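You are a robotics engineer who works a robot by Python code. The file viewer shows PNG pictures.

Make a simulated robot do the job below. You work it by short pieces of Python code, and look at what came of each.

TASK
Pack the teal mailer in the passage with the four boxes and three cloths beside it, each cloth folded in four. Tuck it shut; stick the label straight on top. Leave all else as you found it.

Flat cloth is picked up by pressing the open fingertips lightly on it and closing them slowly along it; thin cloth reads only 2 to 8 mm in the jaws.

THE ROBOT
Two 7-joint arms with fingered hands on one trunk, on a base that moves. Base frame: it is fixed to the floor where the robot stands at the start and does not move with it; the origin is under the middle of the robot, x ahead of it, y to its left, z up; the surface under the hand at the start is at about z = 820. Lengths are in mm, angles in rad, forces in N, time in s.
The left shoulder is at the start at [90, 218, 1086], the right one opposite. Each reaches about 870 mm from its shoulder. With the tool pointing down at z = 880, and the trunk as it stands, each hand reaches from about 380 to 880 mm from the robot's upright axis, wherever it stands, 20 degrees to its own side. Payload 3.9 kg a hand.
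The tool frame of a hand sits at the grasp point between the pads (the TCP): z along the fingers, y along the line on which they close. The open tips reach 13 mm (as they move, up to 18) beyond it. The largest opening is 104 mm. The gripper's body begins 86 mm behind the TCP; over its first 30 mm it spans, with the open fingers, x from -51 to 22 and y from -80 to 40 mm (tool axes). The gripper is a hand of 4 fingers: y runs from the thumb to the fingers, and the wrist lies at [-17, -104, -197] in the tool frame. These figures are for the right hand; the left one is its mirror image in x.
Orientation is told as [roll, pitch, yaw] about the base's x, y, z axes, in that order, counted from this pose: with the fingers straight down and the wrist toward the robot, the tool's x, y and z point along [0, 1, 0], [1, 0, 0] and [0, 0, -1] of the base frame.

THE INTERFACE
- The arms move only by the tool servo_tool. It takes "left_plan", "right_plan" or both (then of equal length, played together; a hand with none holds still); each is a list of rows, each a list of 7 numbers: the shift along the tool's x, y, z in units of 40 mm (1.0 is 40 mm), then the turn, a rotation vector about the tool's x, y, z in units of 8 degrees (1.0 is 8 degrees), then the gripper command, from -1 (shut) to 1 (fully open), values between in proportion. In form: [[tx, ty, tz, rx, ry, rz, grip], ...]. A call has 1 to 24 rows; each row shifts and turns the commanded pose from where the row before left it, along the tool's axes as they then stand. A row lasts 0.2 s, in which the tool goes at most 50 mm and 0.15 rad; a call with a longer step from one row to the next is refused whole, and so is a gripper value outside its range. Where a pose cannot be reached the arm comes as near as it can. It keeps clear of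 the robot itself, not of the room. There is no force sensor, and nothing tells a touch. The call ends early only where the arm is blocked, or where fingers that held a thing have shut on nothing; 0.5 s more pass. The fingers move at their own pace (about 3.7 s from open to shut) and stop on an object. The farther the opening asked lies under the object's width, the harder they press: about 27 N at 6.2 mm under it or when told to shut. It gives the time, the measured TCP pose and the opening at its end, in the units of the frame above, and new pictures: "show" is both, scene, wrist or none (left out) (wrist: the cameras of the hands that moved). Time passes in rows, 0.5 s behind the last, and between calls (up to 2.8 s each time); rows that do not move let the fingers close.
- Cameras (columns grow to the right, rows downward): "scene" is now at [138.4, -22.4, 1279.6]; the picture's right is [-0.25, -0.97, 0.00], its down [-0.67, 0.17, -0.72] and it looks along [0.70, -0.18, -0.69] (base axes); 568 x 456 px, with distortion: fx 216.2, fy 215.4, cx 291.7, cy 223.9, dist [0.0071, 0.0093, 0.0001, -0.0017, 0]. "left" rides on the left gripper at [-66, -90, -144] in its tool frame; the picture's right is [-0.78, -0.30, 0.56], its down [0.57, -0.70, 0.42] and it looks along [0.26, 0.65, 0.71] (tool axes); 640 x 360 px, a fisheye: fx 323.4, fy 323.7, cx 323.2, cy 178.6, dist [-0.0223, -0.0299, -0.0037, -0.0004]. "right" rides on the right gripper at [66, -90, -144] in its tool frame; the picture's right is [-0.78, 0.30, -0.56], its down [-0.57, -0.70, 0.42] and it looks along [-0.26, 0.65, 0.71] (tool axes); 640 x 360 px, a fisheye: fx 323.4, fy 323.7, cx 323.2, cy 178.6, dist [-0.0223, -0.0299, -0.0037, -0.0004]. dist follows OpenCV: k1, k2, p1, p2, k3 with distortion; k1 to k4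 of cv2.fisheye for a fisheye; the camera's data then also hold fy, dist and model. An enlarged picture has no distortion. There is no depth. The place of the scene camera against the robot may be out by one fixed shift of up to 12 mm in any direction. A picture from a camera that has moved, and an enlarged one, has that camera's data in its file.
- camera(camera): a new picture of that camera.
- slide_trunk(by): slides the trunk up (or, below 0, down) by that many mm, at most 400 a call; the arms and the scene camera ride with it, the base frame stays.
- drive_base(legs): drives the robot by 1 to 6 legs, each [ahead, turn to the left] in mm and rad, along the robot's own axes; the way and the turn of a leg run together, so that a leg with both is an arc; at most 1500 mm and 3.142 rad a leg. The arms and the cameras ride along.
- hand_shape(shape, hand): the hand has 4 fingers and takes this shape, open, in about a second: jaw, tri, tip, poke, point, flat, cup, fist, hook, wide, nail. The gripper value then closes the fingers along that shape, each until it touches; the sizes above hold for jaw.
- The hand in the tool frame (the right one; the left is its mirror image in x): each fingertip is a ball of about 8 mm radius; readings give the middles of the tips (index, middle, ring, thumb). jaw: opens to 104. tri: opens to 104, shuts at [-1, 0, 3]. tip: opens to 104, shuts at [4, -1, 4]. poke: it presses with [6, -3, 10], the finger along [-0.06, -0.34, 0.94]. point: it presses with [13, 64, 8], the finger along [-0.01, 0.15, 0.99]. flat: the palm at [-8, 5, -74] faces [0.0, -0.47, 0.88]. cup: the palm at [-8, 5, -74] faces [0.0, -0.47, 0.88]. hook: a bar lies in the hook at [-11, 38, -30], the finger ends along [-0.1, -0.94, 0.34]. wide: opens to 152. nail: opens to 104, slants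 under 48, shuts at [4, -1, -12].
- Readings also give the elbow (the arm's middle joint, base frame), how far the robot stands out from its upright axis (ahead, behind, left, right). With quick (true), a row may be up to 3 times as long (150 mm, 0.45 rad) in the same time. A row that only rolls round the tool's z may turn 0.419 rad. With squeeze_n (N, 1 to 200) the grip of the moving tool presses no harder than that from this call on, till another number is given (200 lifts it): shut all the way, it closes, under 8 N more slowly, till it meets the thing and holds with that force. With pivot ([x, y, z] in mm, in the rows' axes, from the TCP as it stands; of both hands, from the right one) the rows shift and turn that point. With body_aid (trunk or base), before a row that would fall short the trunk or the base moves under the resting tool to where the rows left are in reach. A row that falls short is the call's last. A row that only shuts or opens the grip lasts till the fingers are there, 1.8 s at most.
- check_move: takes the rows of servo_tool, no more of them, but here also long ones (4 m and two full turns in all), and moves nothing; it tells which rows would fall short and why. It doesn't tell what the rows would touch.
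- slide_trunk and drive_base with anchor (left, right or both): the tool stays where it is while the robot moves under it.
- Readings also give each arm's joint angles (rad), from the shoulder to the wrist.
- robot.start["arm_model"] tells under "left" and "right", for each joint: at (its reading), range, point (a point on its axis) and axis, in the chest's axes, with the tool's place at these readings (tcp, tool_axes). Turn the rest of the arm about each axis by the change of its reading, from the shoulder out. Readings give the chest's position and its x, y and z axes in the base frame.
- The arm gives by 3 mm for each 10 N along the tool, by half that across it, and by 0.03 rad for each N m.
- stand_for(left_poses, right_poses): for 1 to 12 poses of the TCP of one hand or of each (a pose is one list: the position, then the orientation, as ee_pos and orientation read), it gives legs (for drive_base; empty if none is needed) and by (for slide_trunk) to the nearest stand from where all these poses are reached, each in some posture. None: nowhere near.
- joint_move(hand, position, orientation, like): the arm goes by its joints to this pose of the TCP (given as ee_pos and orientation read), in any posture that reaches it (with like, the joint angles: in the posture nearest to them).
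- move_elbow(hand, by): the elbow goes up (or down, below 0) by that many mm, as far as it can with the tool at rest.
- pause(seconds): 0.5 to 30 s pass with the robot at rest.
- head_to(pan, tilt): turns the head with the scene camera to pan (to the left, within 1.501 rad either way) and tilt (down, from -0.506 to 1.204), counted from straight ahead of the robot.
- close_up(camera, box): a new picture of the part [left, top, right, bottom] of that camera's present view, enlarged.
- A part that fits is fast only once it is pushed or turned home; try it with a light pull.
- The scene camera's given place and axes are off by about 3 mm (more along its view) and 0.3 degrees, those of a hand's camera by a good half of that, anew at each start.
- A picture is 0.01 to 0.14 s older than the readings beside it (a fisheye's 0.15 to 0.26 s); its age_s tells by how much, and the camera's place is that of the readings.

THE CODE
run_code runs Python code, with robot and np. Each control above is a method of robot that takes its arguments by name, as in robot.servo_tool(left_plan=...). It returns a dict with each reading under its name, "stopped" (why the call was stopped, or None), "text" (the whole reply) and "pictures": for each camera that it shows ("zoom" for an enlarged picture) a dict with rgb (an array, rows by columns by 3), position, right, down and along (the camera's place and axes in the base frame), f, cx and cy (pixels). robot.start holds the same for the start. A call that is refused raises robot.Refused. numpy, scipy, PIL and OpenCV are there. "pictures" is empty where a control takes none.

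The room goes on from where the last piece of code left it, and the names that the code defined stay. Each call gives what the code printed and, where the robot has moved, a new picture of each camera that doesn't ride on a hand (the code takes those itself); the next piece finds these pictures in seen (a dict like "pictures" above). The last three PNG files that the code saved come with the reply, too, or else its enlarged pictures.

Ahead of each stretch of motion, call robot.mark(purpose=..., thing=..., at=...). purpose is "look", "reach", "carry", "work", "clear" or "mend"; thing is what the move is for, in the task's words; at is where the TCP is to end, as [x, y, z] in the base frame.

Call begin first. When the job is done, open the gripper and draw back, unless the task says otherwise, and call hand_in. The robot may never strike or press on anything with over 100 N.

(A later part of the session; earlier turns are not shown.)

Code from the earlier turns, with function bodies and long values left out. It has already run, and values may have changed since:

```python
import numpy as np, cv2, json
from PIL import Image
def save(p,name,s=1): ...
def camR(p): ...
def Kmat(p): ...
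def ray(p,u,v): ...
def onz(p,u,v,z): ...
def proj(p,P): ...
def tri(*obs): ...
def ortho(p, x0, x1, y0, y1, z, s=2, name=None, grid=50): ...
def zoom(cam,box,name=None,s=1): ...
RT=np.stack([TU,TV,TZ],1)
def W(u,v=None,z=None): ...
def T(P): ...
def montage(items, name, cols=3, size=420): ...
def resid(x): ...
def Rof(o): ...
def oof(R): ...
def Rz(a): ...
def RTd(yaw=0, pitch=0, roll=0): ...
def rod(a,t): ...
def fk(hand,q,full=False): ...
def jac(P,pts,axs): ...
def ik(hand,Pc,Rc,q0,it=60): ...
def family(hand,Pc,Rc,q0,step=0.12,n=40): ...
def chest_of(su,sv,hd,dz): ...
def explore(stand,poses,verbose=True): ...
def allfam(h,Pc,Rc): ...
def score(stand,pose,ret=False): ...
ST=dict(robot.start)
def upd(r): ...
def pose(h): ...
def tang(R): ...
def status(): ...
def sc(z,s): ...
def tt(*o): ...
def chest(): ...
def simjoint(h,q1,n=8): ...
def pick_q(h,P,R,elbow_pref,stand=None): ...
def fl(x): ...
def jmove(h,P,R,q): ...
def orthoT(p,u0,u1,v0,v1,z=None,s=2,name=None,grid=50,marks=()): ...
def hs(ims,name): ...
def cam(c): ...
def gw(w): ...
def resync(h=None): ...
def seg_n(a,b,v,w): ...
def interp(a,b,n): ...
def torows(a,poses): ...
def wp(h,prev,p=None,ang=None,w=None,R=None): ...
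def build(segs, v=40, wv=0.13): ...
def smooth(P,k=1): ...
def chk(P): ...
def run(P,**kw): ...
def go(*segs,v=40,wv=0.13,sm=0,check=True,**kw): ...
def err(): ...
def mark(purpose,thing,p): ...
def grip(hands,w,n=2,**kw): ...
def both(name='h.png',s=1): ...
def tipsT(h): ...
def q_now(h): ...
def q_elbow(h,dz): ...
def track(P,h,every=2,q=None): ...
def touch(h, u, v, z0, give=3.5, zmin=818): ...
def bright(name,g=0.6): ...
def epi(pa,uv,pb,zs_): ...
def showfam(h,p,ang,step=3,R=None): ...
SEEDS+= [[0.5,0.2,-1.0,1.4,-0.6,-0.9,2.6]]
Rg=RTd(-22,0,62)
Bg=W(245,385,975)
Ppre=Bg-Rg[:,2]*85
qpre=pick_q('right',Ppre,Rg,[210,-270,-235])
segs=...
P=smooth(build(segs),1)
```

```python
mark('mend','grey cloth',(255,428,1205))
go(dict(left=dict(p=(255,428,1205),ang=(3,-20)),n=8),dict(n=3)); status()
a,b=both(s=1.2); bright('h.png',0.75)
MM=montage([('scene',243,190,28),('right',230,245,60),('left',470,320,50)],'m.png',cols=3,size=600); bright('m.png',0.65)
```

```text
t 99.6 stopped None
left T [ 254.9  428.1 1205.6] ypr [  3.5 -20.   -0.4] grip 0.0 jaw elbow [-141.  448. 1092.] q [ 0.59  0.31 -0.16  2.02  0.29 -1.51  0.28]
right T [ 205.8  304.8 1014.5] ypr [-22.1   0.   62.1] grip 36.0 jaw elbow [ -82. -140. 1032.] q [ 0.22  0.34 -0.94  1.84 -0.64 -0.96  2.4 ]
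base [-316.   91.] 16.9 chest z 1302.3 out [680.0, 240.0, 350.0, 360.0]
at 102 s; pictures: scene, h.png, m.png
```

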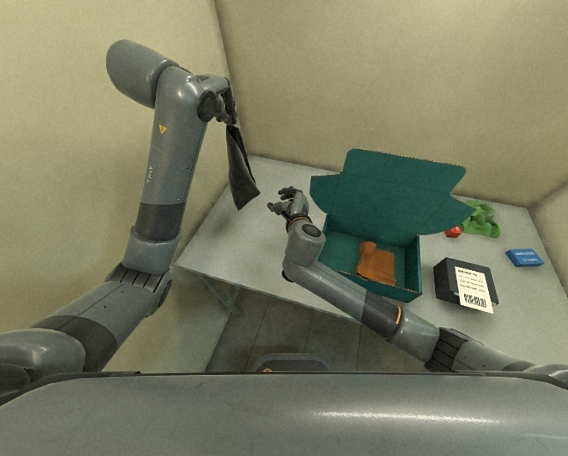

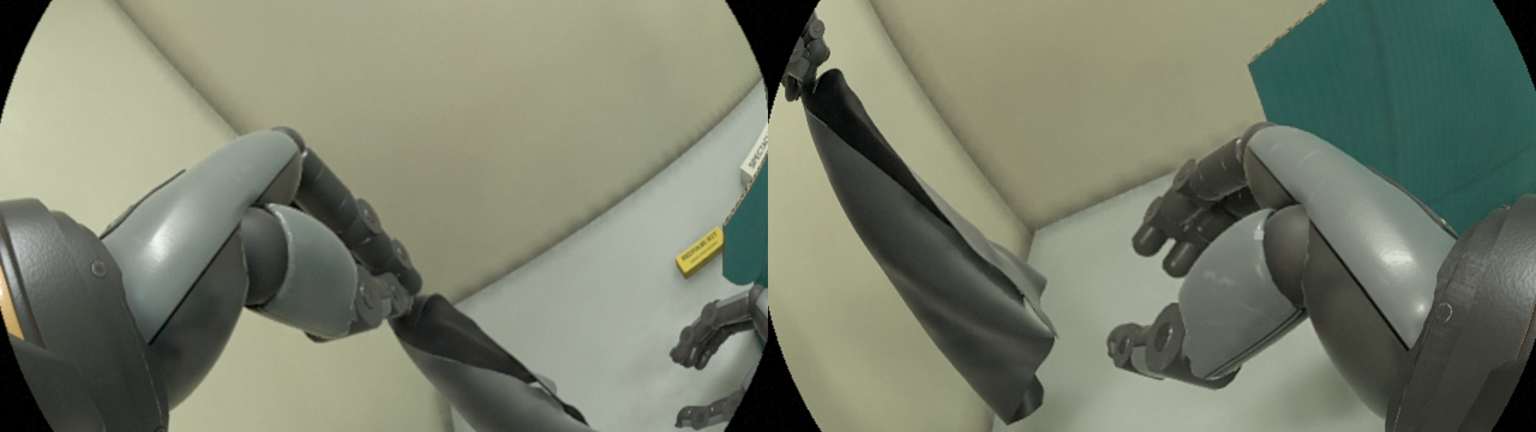

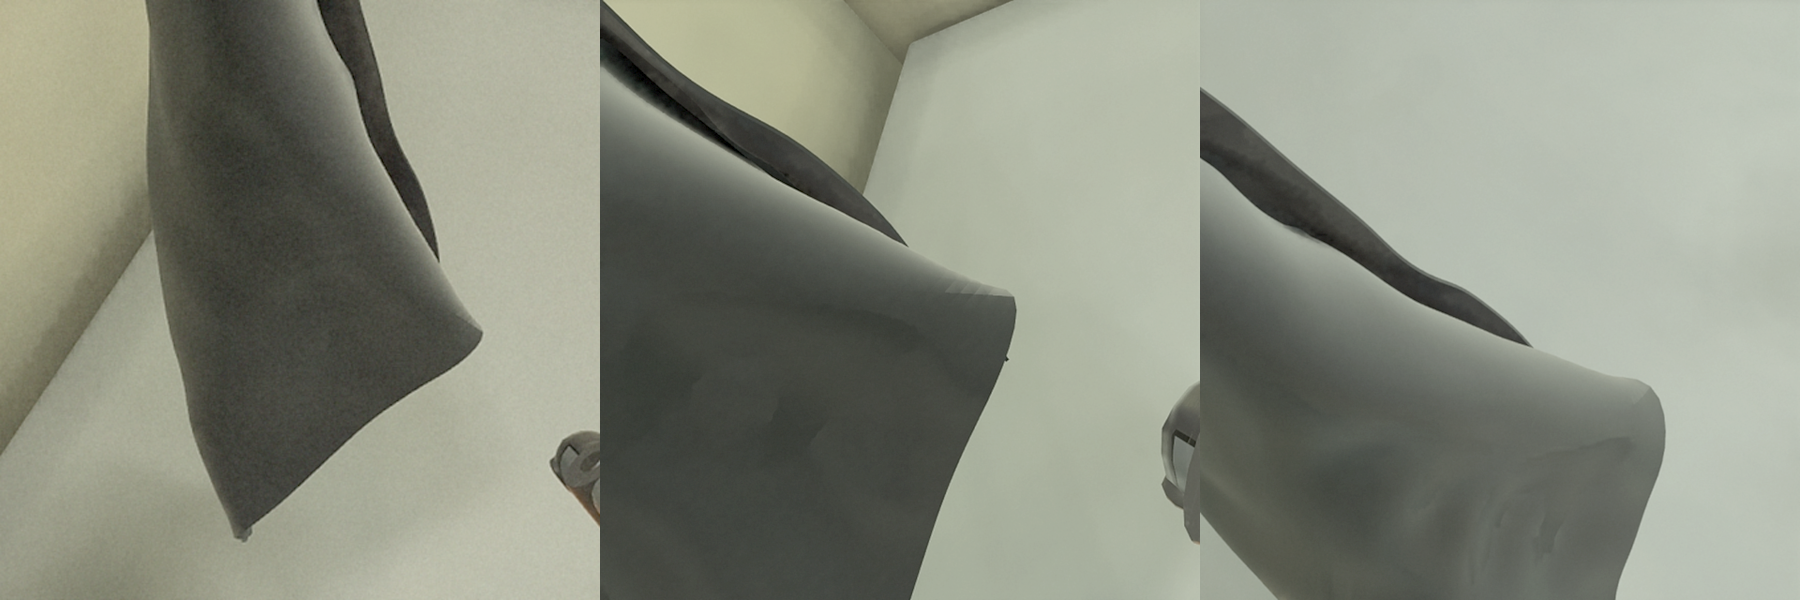

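```python
ims=[]
for i in range(4):
    b=cam('right'); ims.append(b['rgb'][150:360,120:330]); upd(robot.pause(seconds=1.3))
Image.fromarray(np.hstack(ims).astype(np.uint8)).resize((1680,420)).save('h.png'); bright('h.png',0.7); print(ST['time'])
MM=montage([('scene',243,190,28),('right',230,245,60),('left',470,320,50)],'m.png',cols=3,size=600); bright('m.png',0.65)
```

```text
109.6
at 111 s; pictures: scene, h.png, m.png
```

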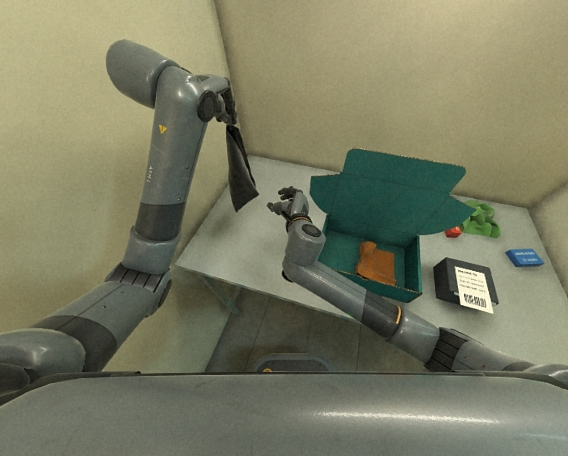

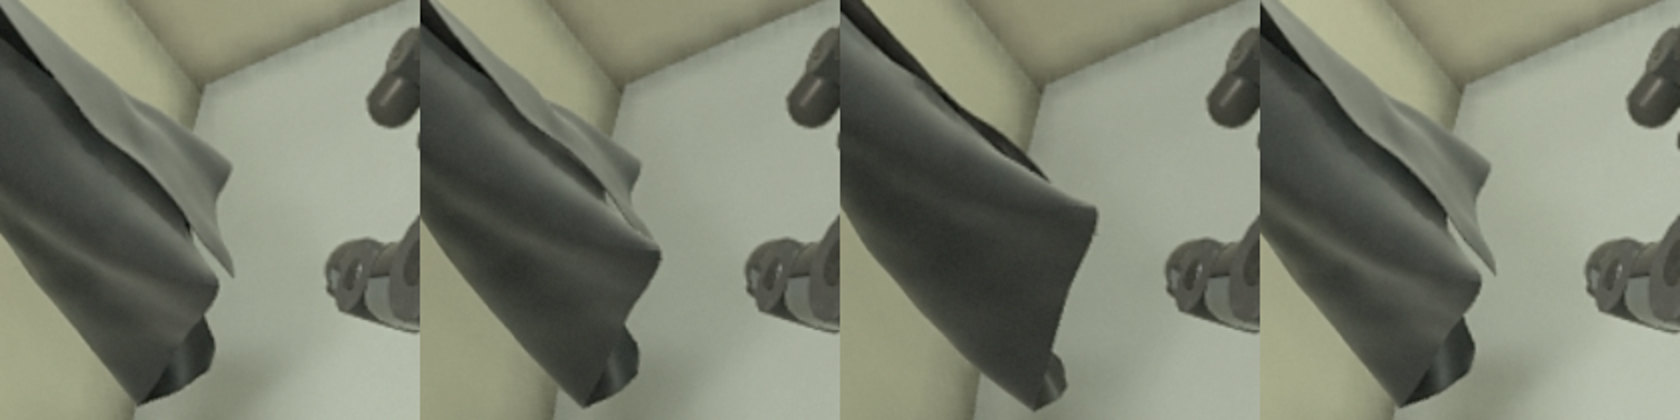

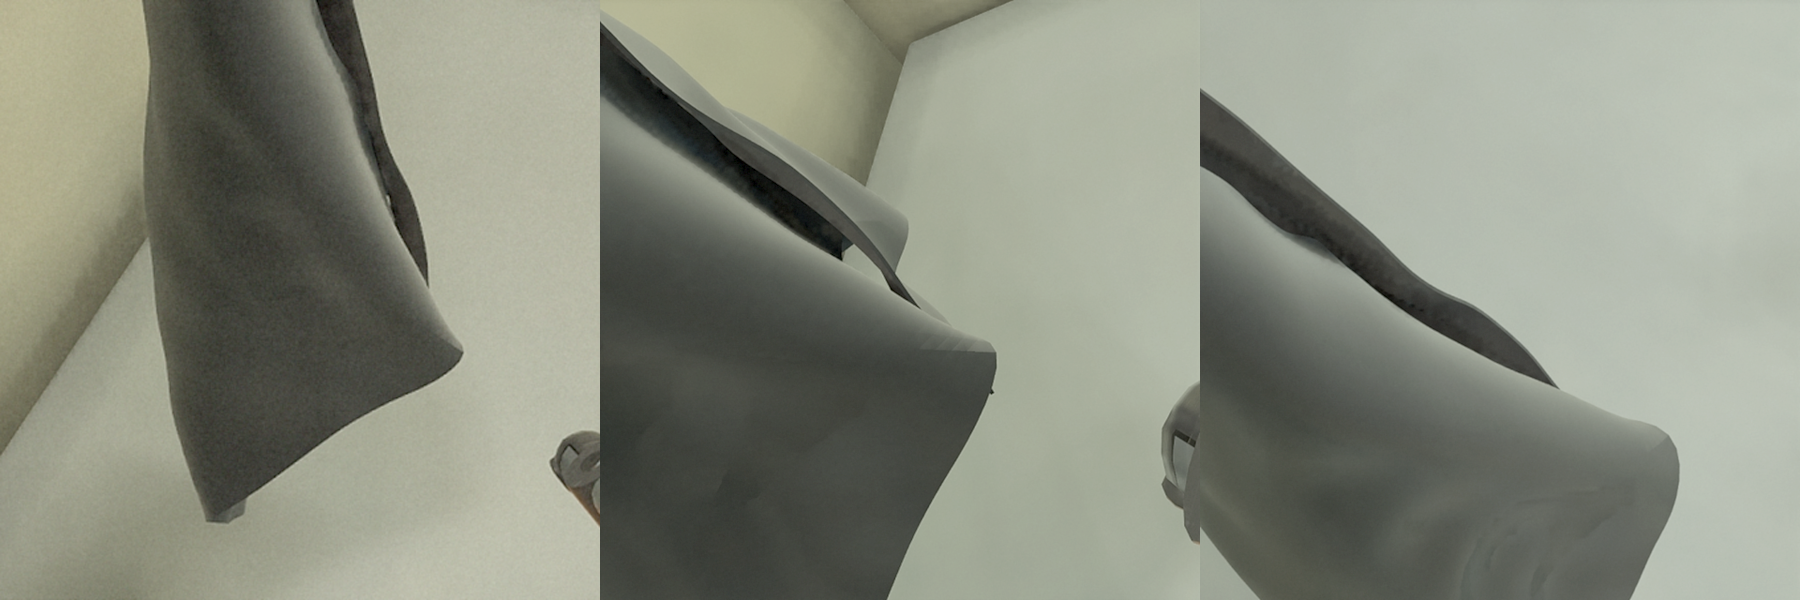

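```python
mark('work','grey cloth',(258,428,1128))
segs=[dict(left=dict(p=(258,428,1128),ang=(-12,-20)),right=dict(p=(200,312,945),ang=(-22,0,60)),n=10),dict(n=3)]
P=build(segs); print(chk(P)); track(P,'right',6); run(P); status()
ims=[]
for i in range(3):
    b=cam('right'); ims.append(b['rgb'][130:360,120:380]); 
    if i<2: upd(robot.pause(seconds=0.6))
Image.fromarray(np.hstack(ims).astype(np.uint8)).resize((1560,460)).save('h.png'); bright('h.png',0.7)
MM=montage([('scene',250,205,28),('right',240,250,60),('left',470,320,50)],'m.png',cols=3,size=600); bright('m.png',0.65)
```

```text
every row is in reach
r 0 True tcp [ 205  306 1008] wr [  40  177 1086] el [ -84 -140 1032] m 0.59 j 7 [ 0.2  0.3 -0.9  1.8 -0.6 -1.   2.4]
r 6 True tcp [201 310 966] wr [  37  183 1048] el [ -90 -136 1029] m 0.51 j 7 [ 0.2  0.3 -1.   1.7 -0.7 -0.9  2.5]
r 12 True tcp [200 312 945] wr [  36  185 1029] el [ -93 -133 1028] m 0.46 j 7 [ 0.2  0.3 -1.   1.6 -0.8 -0.9  2.5]
t 113.7 stopped None
left T [ 257.2  428.2 1128.8] ypr [-11.5 -20.1  -0.2] grip 0.0 jaw elbow [-182.  452. 1069.] q [ 0.44  0.34 -0.12  1.97  0.55 -1.31 -0.01]
right T [201.  311.5 944. ] ypr [-22.2   0.1  59.9] grip 36.0 jaw elbow [ -91. -134. 1028.] q [ 0.2   0.3  -0.98  1.64 -0.76 -0.87  2.54]
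base [-316.   91.] 16.9 chest z 1301.6 out [680.0, 240.0, 370.0, 360.0]
at 117 s; pictures: scene, h.png, m.png
```

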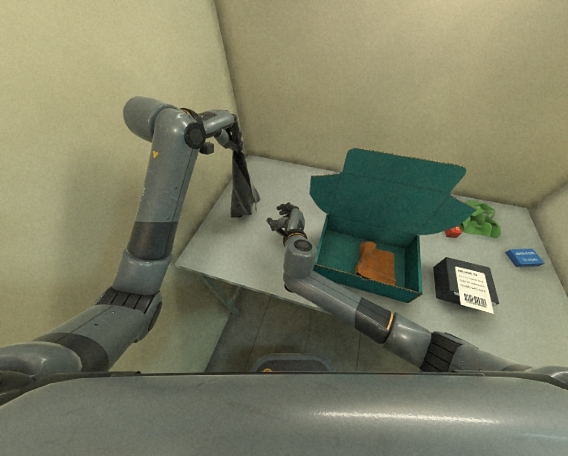

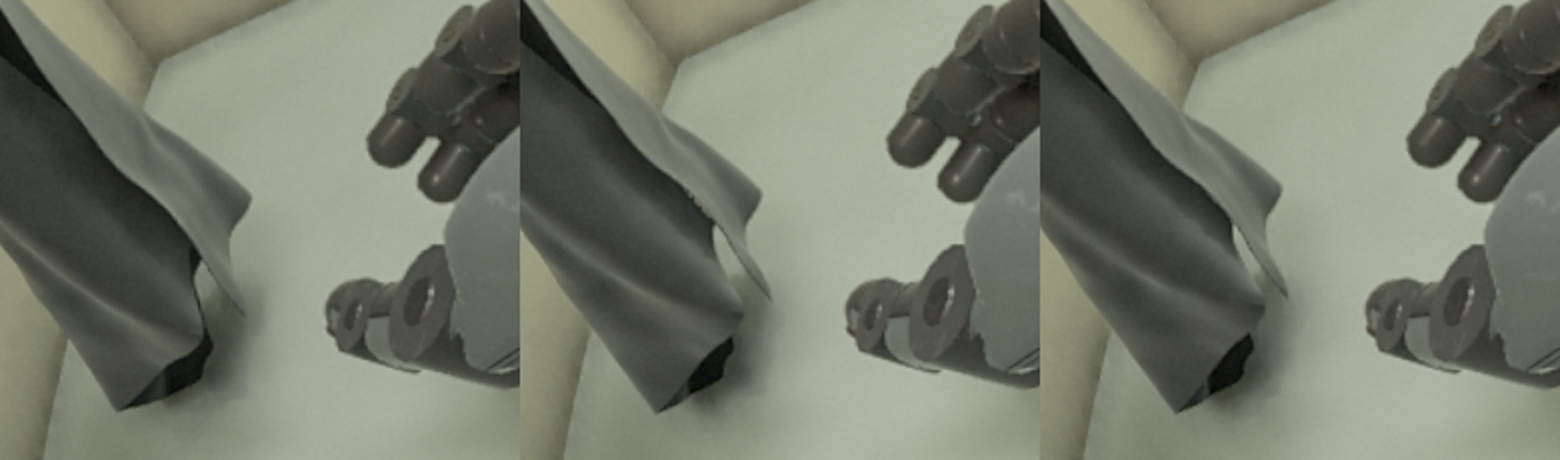

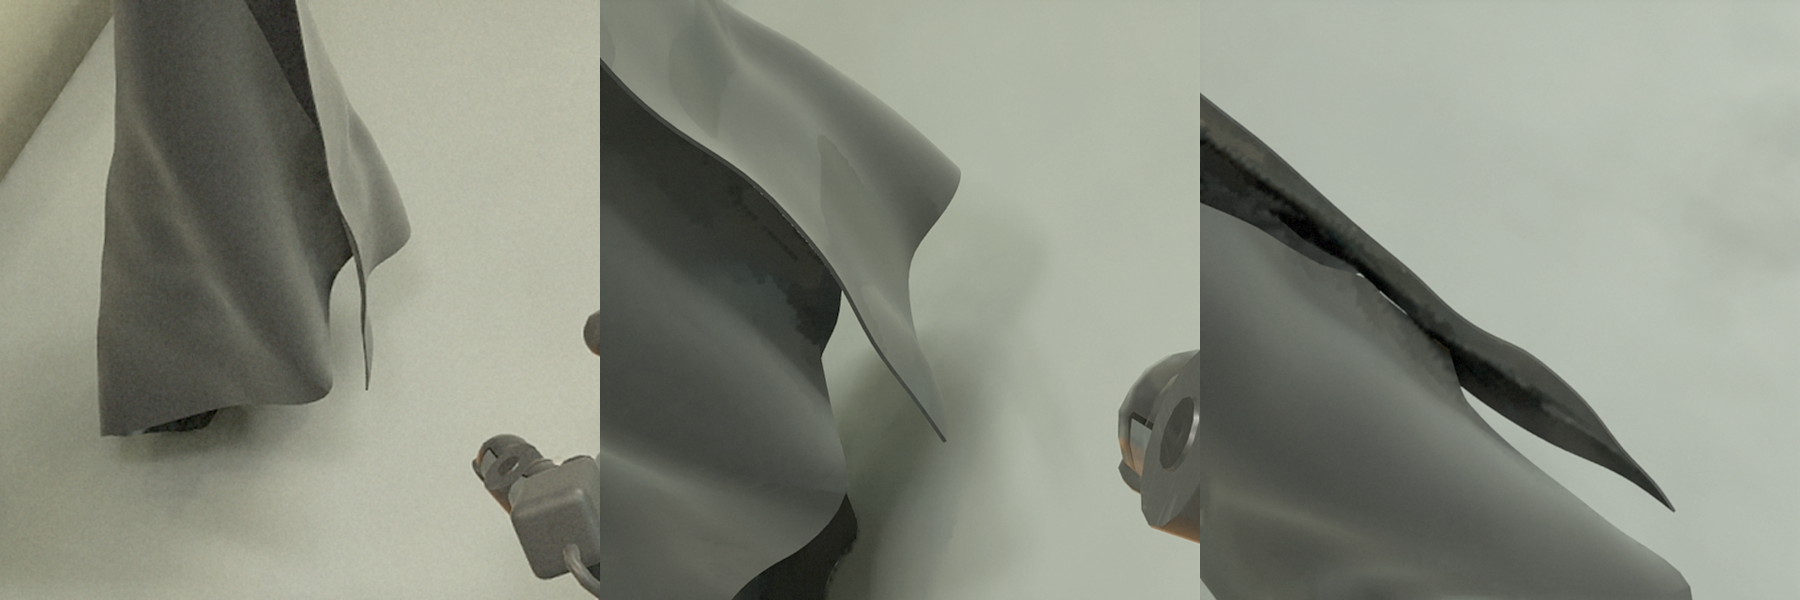

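```python
oS=(MM[0],367,390); oR=(MM[1],945,441); oL=(MM[2],1674,511)
print(tt(oS,oR),tt(oR,oL),tt(oS,oL),tt(oS,oR,oL))
print('lobe',tt((MM[0],331,385),(MM[1],846,494)),tt((MM[2],1690,590),(MM[1],846,494)))
print(tipsT('right').round(1)); P_,R_=pose('right'); tp=P_+np.array(ST['right_fingertips'])@R_.T
print(proj(MM[0],tp).round(0),proj(MM[1],tp).round(0))
MM0=MM
MM=montage([('scene',250,205,28),('right',240,250,60),('left',470,320,50)],'m.png',cols=3,size=600); bright('m.png',0.65)
```

```text
(array([211.7, 382.5, 913. ]), [3.8, 3.8]) (array([220.1, 395. , 895.6]), [0.4, 0.4]) (array([223. , 392. , 897.4]), [4.9, 4.9]) (array([221.5, 392.5, 897.8]), [6.2, 2.6, 3.6])
lobe (array([196.2, 385.8, 930.5]), [5.3, 5.3]) (array([205.2, 402.7, 909. ]), [0.5, 0.5])
[[227.4 308.5 949.2]
 [224.  300.2 932.6]
 [218.7 288.7 915.9]
 [175.8 325.2 943.2]]
[[590. 344.]
 [615. 392.]
 [647. 446.]
 [481. 473.]] [[1270.   52.]
 [1368.  124.]
 [1483.  196.]
 [1179.  425.]]
at 117 s; pictures: m.png
```

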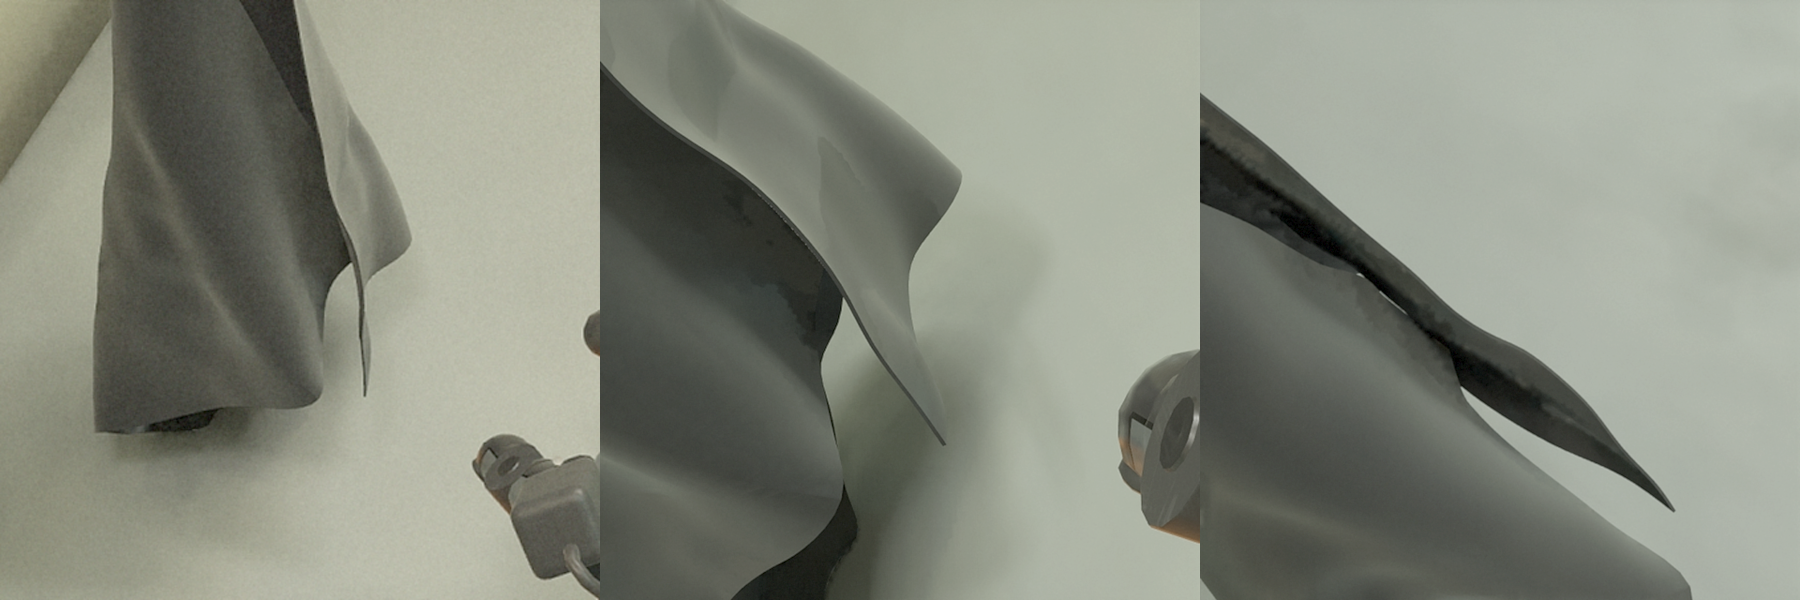

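```python
print(tt((MM[0],365-19,396+18),(MM[1],945,444)),'far lobe',tt((MM[0],411-19,237+18),(MM[1],962,178)))
B=np.array([220,395,896.]); fh=np.radians(33); f_=np.array([np.cos(fh),np.sin(fh),0]); n_=np.array([np.sin(fh),-np.cos(fh),0])
Rg=RT.T@RTd(-22,0,60); th_=np.array(ST['right_fingertips'][3])
E=B-f_*20-n_*6+[0,0,16]; tcpE=E-Rg@th_; print(tcpE)
mark('reach','grey cloth',(240,401,912))
go(dict(right=dict(p=tuple(tcpE)),v=20),dict(n=1)); status()
MM=montage([('scene',255,207,28),('right',290,250,70),('left',500,310,60)],'m.png',cols=3,size=600); bright('m.png',0.65)
```

```text
(array([214.1, 390. , 901.7]), [0.9, 0.9]) far lobe (array([291.4, 406.8, 889.5]), [0.4, 0.4])
[225.06124685 375.72417097 912.94378222]
t 118.4 stopped None
left T [ 256.8  427.8 1129.1] ypr [-11.5 -20.2  -0.1] grip 0.0 jaw elbow [-182.  452. 1069.] q [ 0.44  0.34 -0.12  1.97  0.55 -1.31 -0.01]
right T [225.9 375.3 912.5] ypr [-22.2   0.1  60. ] grip 36.0 jaw elbow [ -71.  -65. 1034.] q [ 0.35  0.11 -0.98  1.28 -0.83 -0.79  2.67]
base [-316.   91.] 16.9 chest z 1301.6 out [680.0, 240.0, 370.0, 300.0]
at 119 s; pictures: scene, m.png
```

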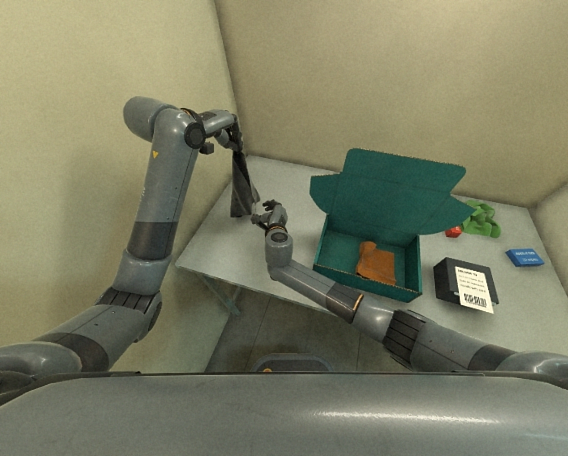

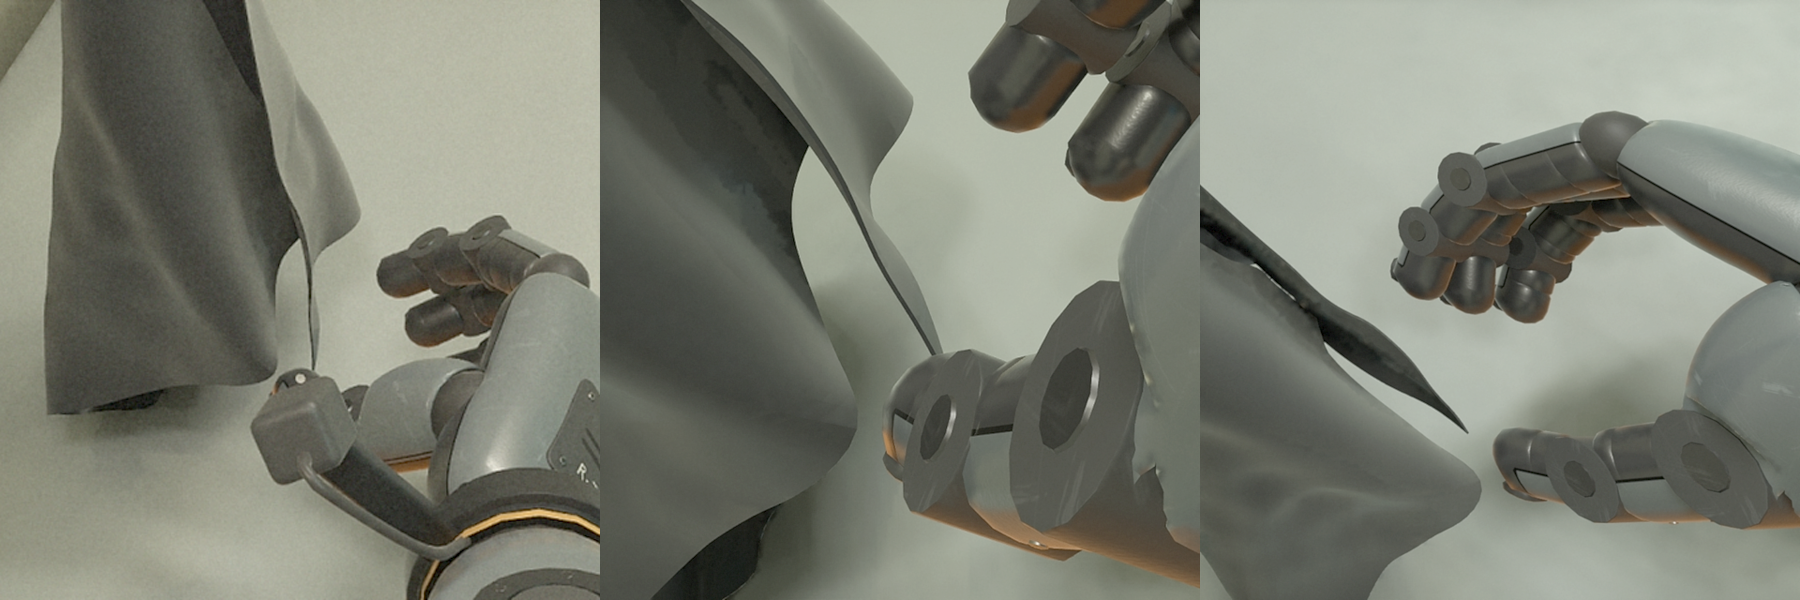

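```python
p1=tcpE-n_*4+f_*8+[0,0,2]; p2=tcpE-n_*4+f_*34+[0,0,2]
go(dict(right=dict(p=tuple(p1)),n=1),dict(right=dict(p=tuple(p2)),n=3),dict(n=1)); status()
MM=montage([('scene',255,205,28),('right',300,250,70),('left',490,305,60)],'m.png',cols=3,size=600); bright('m.png',0.65)
```

```text
t 120.2 stopped None
left T [ 257.2  428.4 1128.8] ypr [-11.5 -20.1  -0.2] grip 0.0 jaw elbow [-182.  452. 1069.] q [ 0.44  0.34 -0.12  1.97  0.55 -1.31 -0.01]
right T [251.9 396.6 913.9] ypr [-22.1   0.1  59.9] grip 36.0 jaw elbow [ -53.  -40. 1046.] q [ 0.44  0.06 -0.96  1.14 -0.8  -0.76  2.7 ]
base [-316.   91.] 16.9 chest z 1301.6 out [680.0, 240.0, 370.0, 290.0]
at 121 s; pictures: scene, m.png
```

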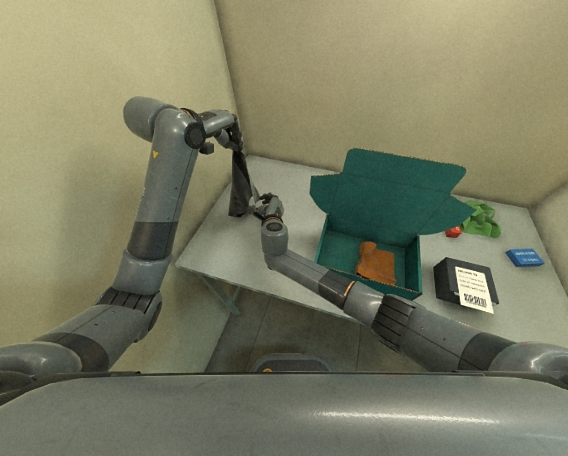

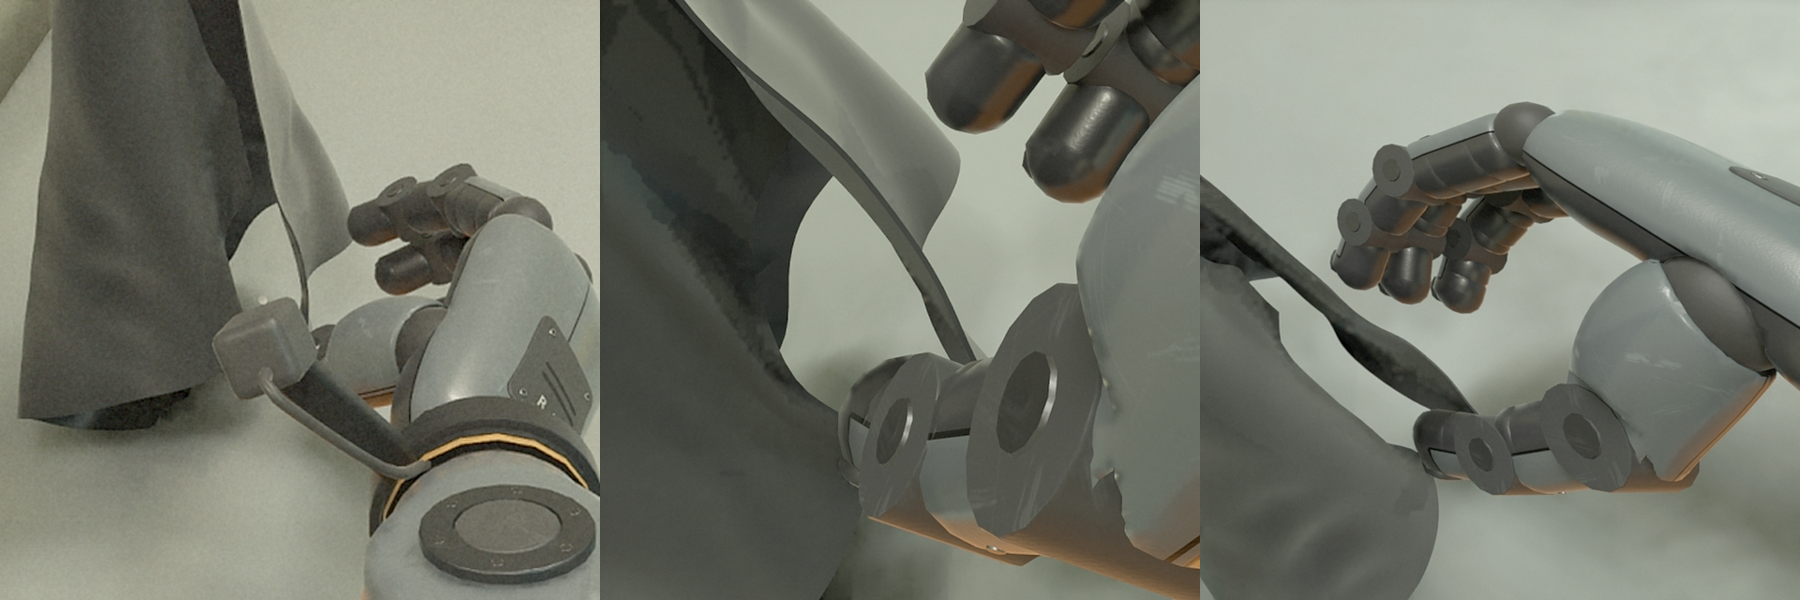

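```python
p3=p2-Rg[:,1]*10-Rg[:,2]*1
go(dict(right=dict(p=tuple(p3),w=14),n=4)); grip('right',0,n=2); err()
MM=montage([('scene',255,205,28),('right',300,250,70),('left',490,305,60)],'m.png',cols=3,size=600); bright('m.png',0.65)
```

```text
left meas-cmd [-0.9  0.3  0.9] rot [-0.24 -0.12  0.41] w 0.0 tips [[-7.2, 2.1, 4.2], [10.5, 1.2, 4.7], [29.6, 1.4, 0.7], [1.7, -3.3, 1.5]]
right meas-cmd [ 0.7 -1.3 -0.8] rot [-0.07  0.15 -0.11] w 0.0 tips [[6.5, 2.1, 4.2], [-10.8, 4.7, 5.9], [-28.3, 0.0, 0.9], [-3.5, -4.8, 3.4]]
at 124 s; pictures: scene, m.png
```

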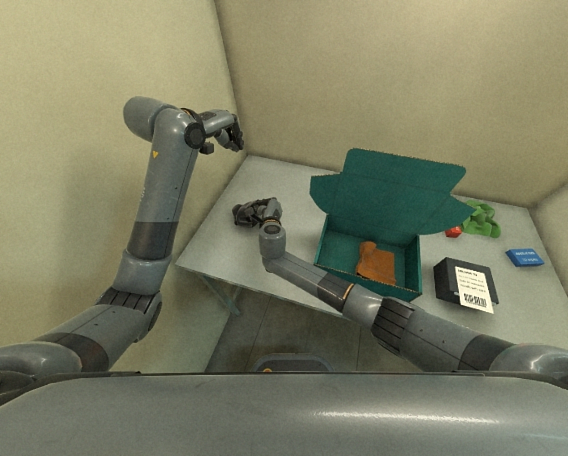

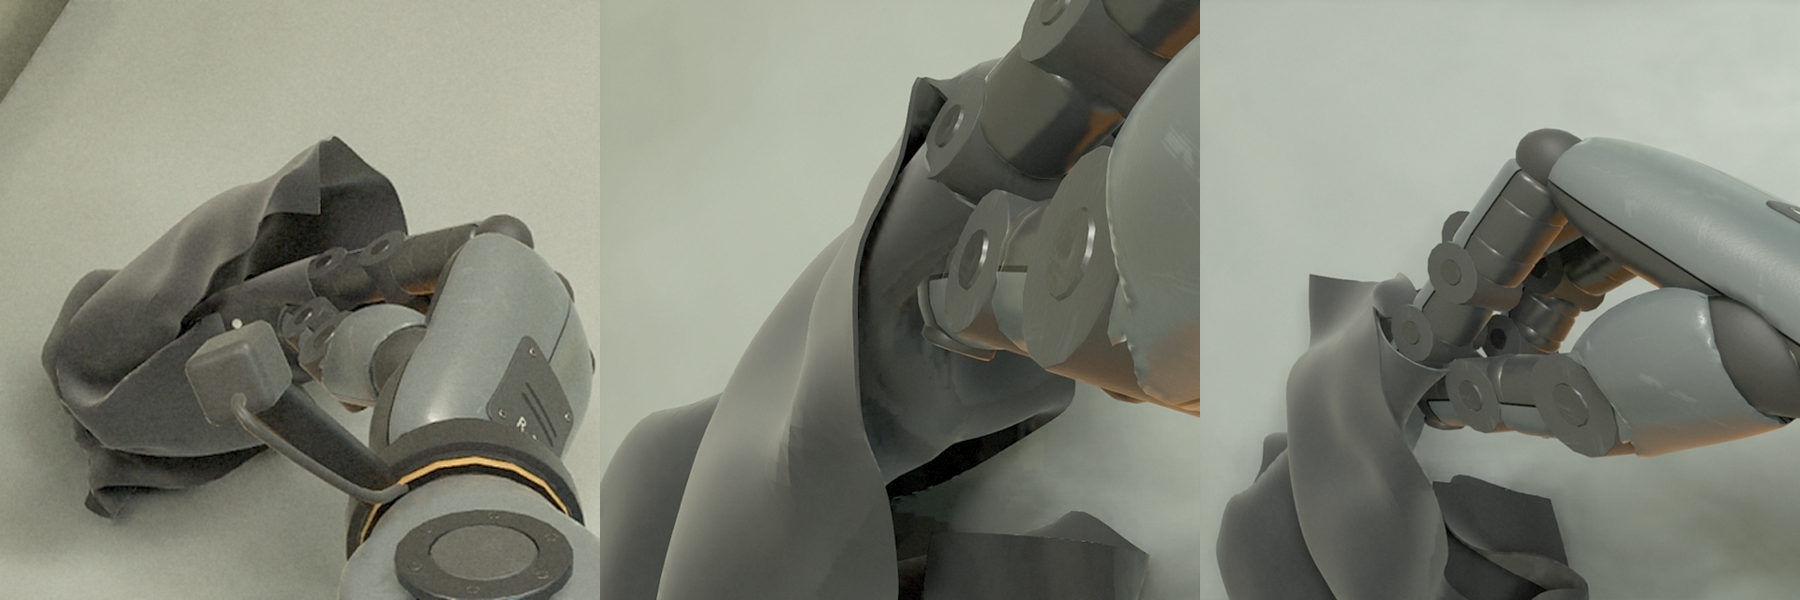

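```python
for ang in [(15,-25,0),(30,-25,0),(0,-30,10)]:
    segs=[dict(left=dict(p=(150,490,1080),ang=(0,-25),w=36),right=dict(p=(235,365,960),ang=(-10,-5,45))),dict(left=dict(p=(100,500,1020),ang=(0,-30)),right=dict(p=(215,315,1140),ang=ang)),dict(n=1)]
    P=smooth(build(segs,v=30),1); print(ang,chk(P)); track(P,'right',4)
track(P,'left',4);
```

```text
(15, -25, 0) every row is in reach
r 0 True tcp [240 393 924] wr [  82  265 1015] el [ -55  -49 1043] m 0.45 j 7 [ 0.4  0.1 -1.   1.2 -0.7 -0.8  2.5]
r 4 True tcp [235 365 964] wr [  95  236 1082] el [ -28  -85 1053] m 0.64 j 2 [ 0.5  0.2 -1.   1.6 -0.4 -1.   2.1]
r 8 True tcp [ 224  336 1063] wr [  71  245 1197] el [  25  -82 1092] m 0.6 j 6 [ 0.7  0.3 -1.   1.8 -0.2 -1.4  1.6]
r 12 True tcp [ 215  315 1140] wr [  48  253 1274] el [  63  -65 1135] m 0.33 j 6 [ 0.9  0.3 -1.   1.9 -0.1 -1.7  1.3]
(30, -25, 0) every row is in reach
r 0 True tcp [240 393 924] wr [  82  265 1015] el [ -55  -49 1043] m 0.45 j 7 [ 0.4  0.1 -1.   1.2 -0.7 -0.8  2.5]
r 4 True tcp [235 365 963] wr [  95  237 1081] el [ -28  -85 1053] m 0.64 j 2 [ 0.5  0.2 -1.   1.6 -0.4 -1.   2.1]
r 8 True tcp [ 225  340 1050] wr [  85  223 1178] el [  25 -108 1093] m 0.67 j 4 [ 0.6  0.4 -1.   1.8 -0.2 -1.2  1.6]
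r 12 True tcp [ 216  317 1134] wr [  70  213 1268] el [  74 -114 1151] m 0.47 j 4 [ 0.9  0.5 -1.   2.   0.  -1.4  1.2]
r 13 True tcp [ 215  315 1140] wr [  69  212 1274] el [  76 -115 1153] m 0.46 j 4 [ 0.9  0.5 -1.   2.1  0.  -1.4  1.2]
(0, -30, 10) every row is in reach
r 0 True tcp [240 393 924] wr [  82  265 1015] el [ -55  -49 1043] m 0.45 j 7 [ 0.4  0.1 -1.   1.2 -0.7 -0.8  2.5]
r 4 True tcp [235 365 964] wr [  95  236 1082] el [ -28  -85 1053] m 0.64 j 2 [ 0.5  0.2 -1.   1.6 -0.4 -1.   2.1]
r 8 True tcp [ 224  336 1063] wr [  57  253 1186] el [   9  -73 1079] m 0.58 j 6 [ 0.6  0.3 -1.   1.8 -0.3 -1.4  1.7]
r 12 True tcp [ 215  315 1140] wr [  29  264 1253] el [  41  -51 1112] m 0.29 j 6 [ 0.8  0.3 -1.   1.9 -0.3 -1.7  1.5]
l 0 True tcp [ 236  440 1118] wr [  74  485 1264] el [-207  451 1057] m 0.47 j 4 [ 0.4  0.3 -0.1  2.   0.5 -1.3 -0. ]
l 4 True tcp [ 154  487 1080] wr [ -24  504 1214] el [-308  423 1027] m 0.24 j 4 [ 0.   0.3 -0.   2.3  0.4 -1.2 -0. ]
l 8 True tcp [ 121  496 1046] wr [ -63  512 1171] el [-361  402 1025] m 0.19 j 4 [-0.2  0.3  0.   2.3  0.5 -1.  -0.1]
l 12 True tcp [ 100  500 1020] wr [ -89  517 1138] el [-395  387 1029] m 0.19 j 4 [-0.3  0.3  0.   2.3  0.6 -0.9 -0.2]
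at 125 s; pictures: scene
```

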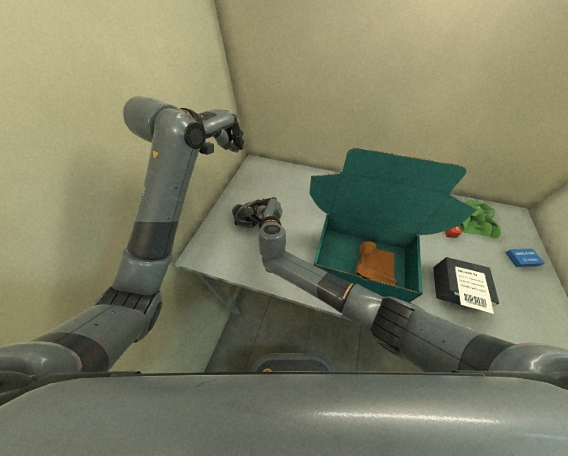

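```python
mark('mend','grey cloth',(215,315,1140))
segs=[dict(left=dict(p=(170,485,1085),ang=(0,-22),w=36),right=dict(p=(235,365,960),ang=(-10,-5,45))),dict(left=dict(p=(125,495,1020),ang=(0,-22)),right=dict(p=(215,315,1140),ang=(15,-25,0)),v=24),dict(n=3)]
P=smooth(build(segs,v=30),1); print(chk(P)); run(P); status(); err()
a,b=both(s=1.2); bright('h.png',0.75)
zs=zoom('scene',[200,110,340,250],'zs.png',1.8); bright('zs.png',0.75)
```

```text
every row is in reach
t 128.0 stopped None
left T [ 123.9  495.  1020.1] ypr [  0.2 -22.1  -0.1] grip 33.6 jaw elbow [-352.  410. 1025.] q [-0.15  0.31 -0.01  2.26  0.45 -1.05 -0.09]
right T [ 215.7  315.1 1139.4] ypr [ 14.8 -24.8   0. ] grip 0.0 jaw elbow [  75.  -71. 1152.] q [ 0.92  0.4  -1.08  1.94 -0.05 -1.68  1.35]
base [-316.   91.] 16.9 chest z 1301.3 out [600.0, 240.0, 380.0, 330.0]
left meas-cmd [-1.1 -0.   0.1] rot [-0.11 -0.12  0.14] w 33.6 tips [[-9.7, 26.3, 3.9], [10.9, 25.6, 4.1], [32.1, 26.3, 1.6], [0.0, -26.6, 3.4]]
right meas-cmd [ 0.7  0.1 -0.6] rot [-0.05  0.18 -0.21] w 0.0 tips [[7.8, 0.7, 3.2], [-11.0, 8.3, 6.7], [-29.2, -5.2, -1.9], [-4.2, -0.8, 1.2]]
at 130 s; pictures: scene, h.png, zs.png
```

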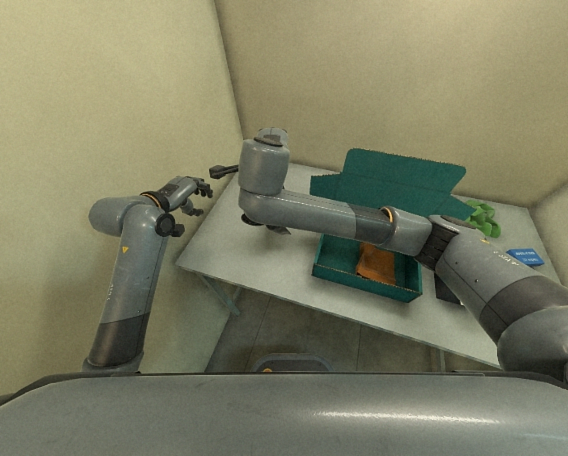

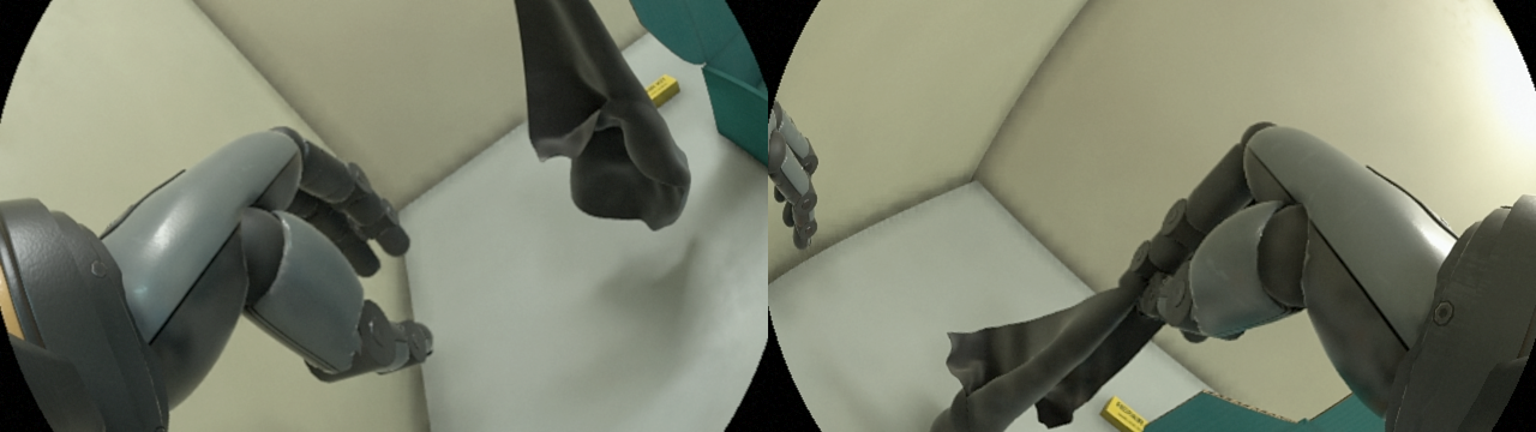

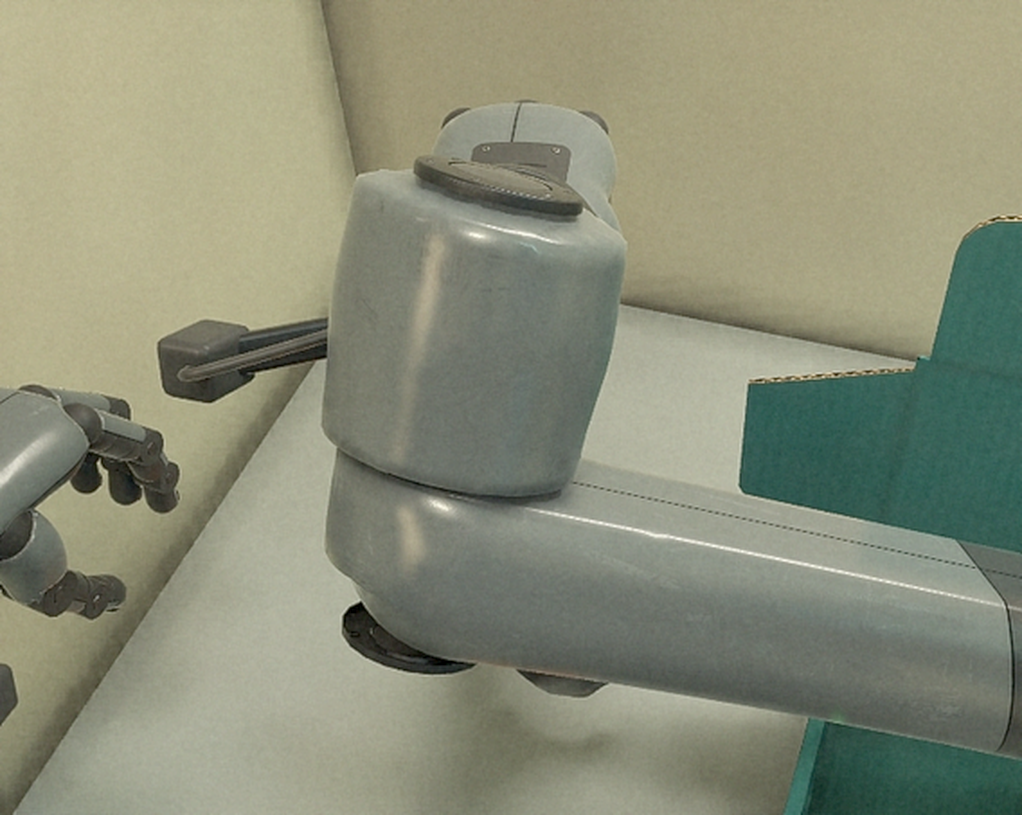

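```python
MM=montage([('left',490,110,90),('right',200,290,70),('left',465,120,35),('right',160,295,35)],'m.png',cols=2,size=700); bright('m.png',0.6)
```

```text
at 133 s; pictures: m.png
```

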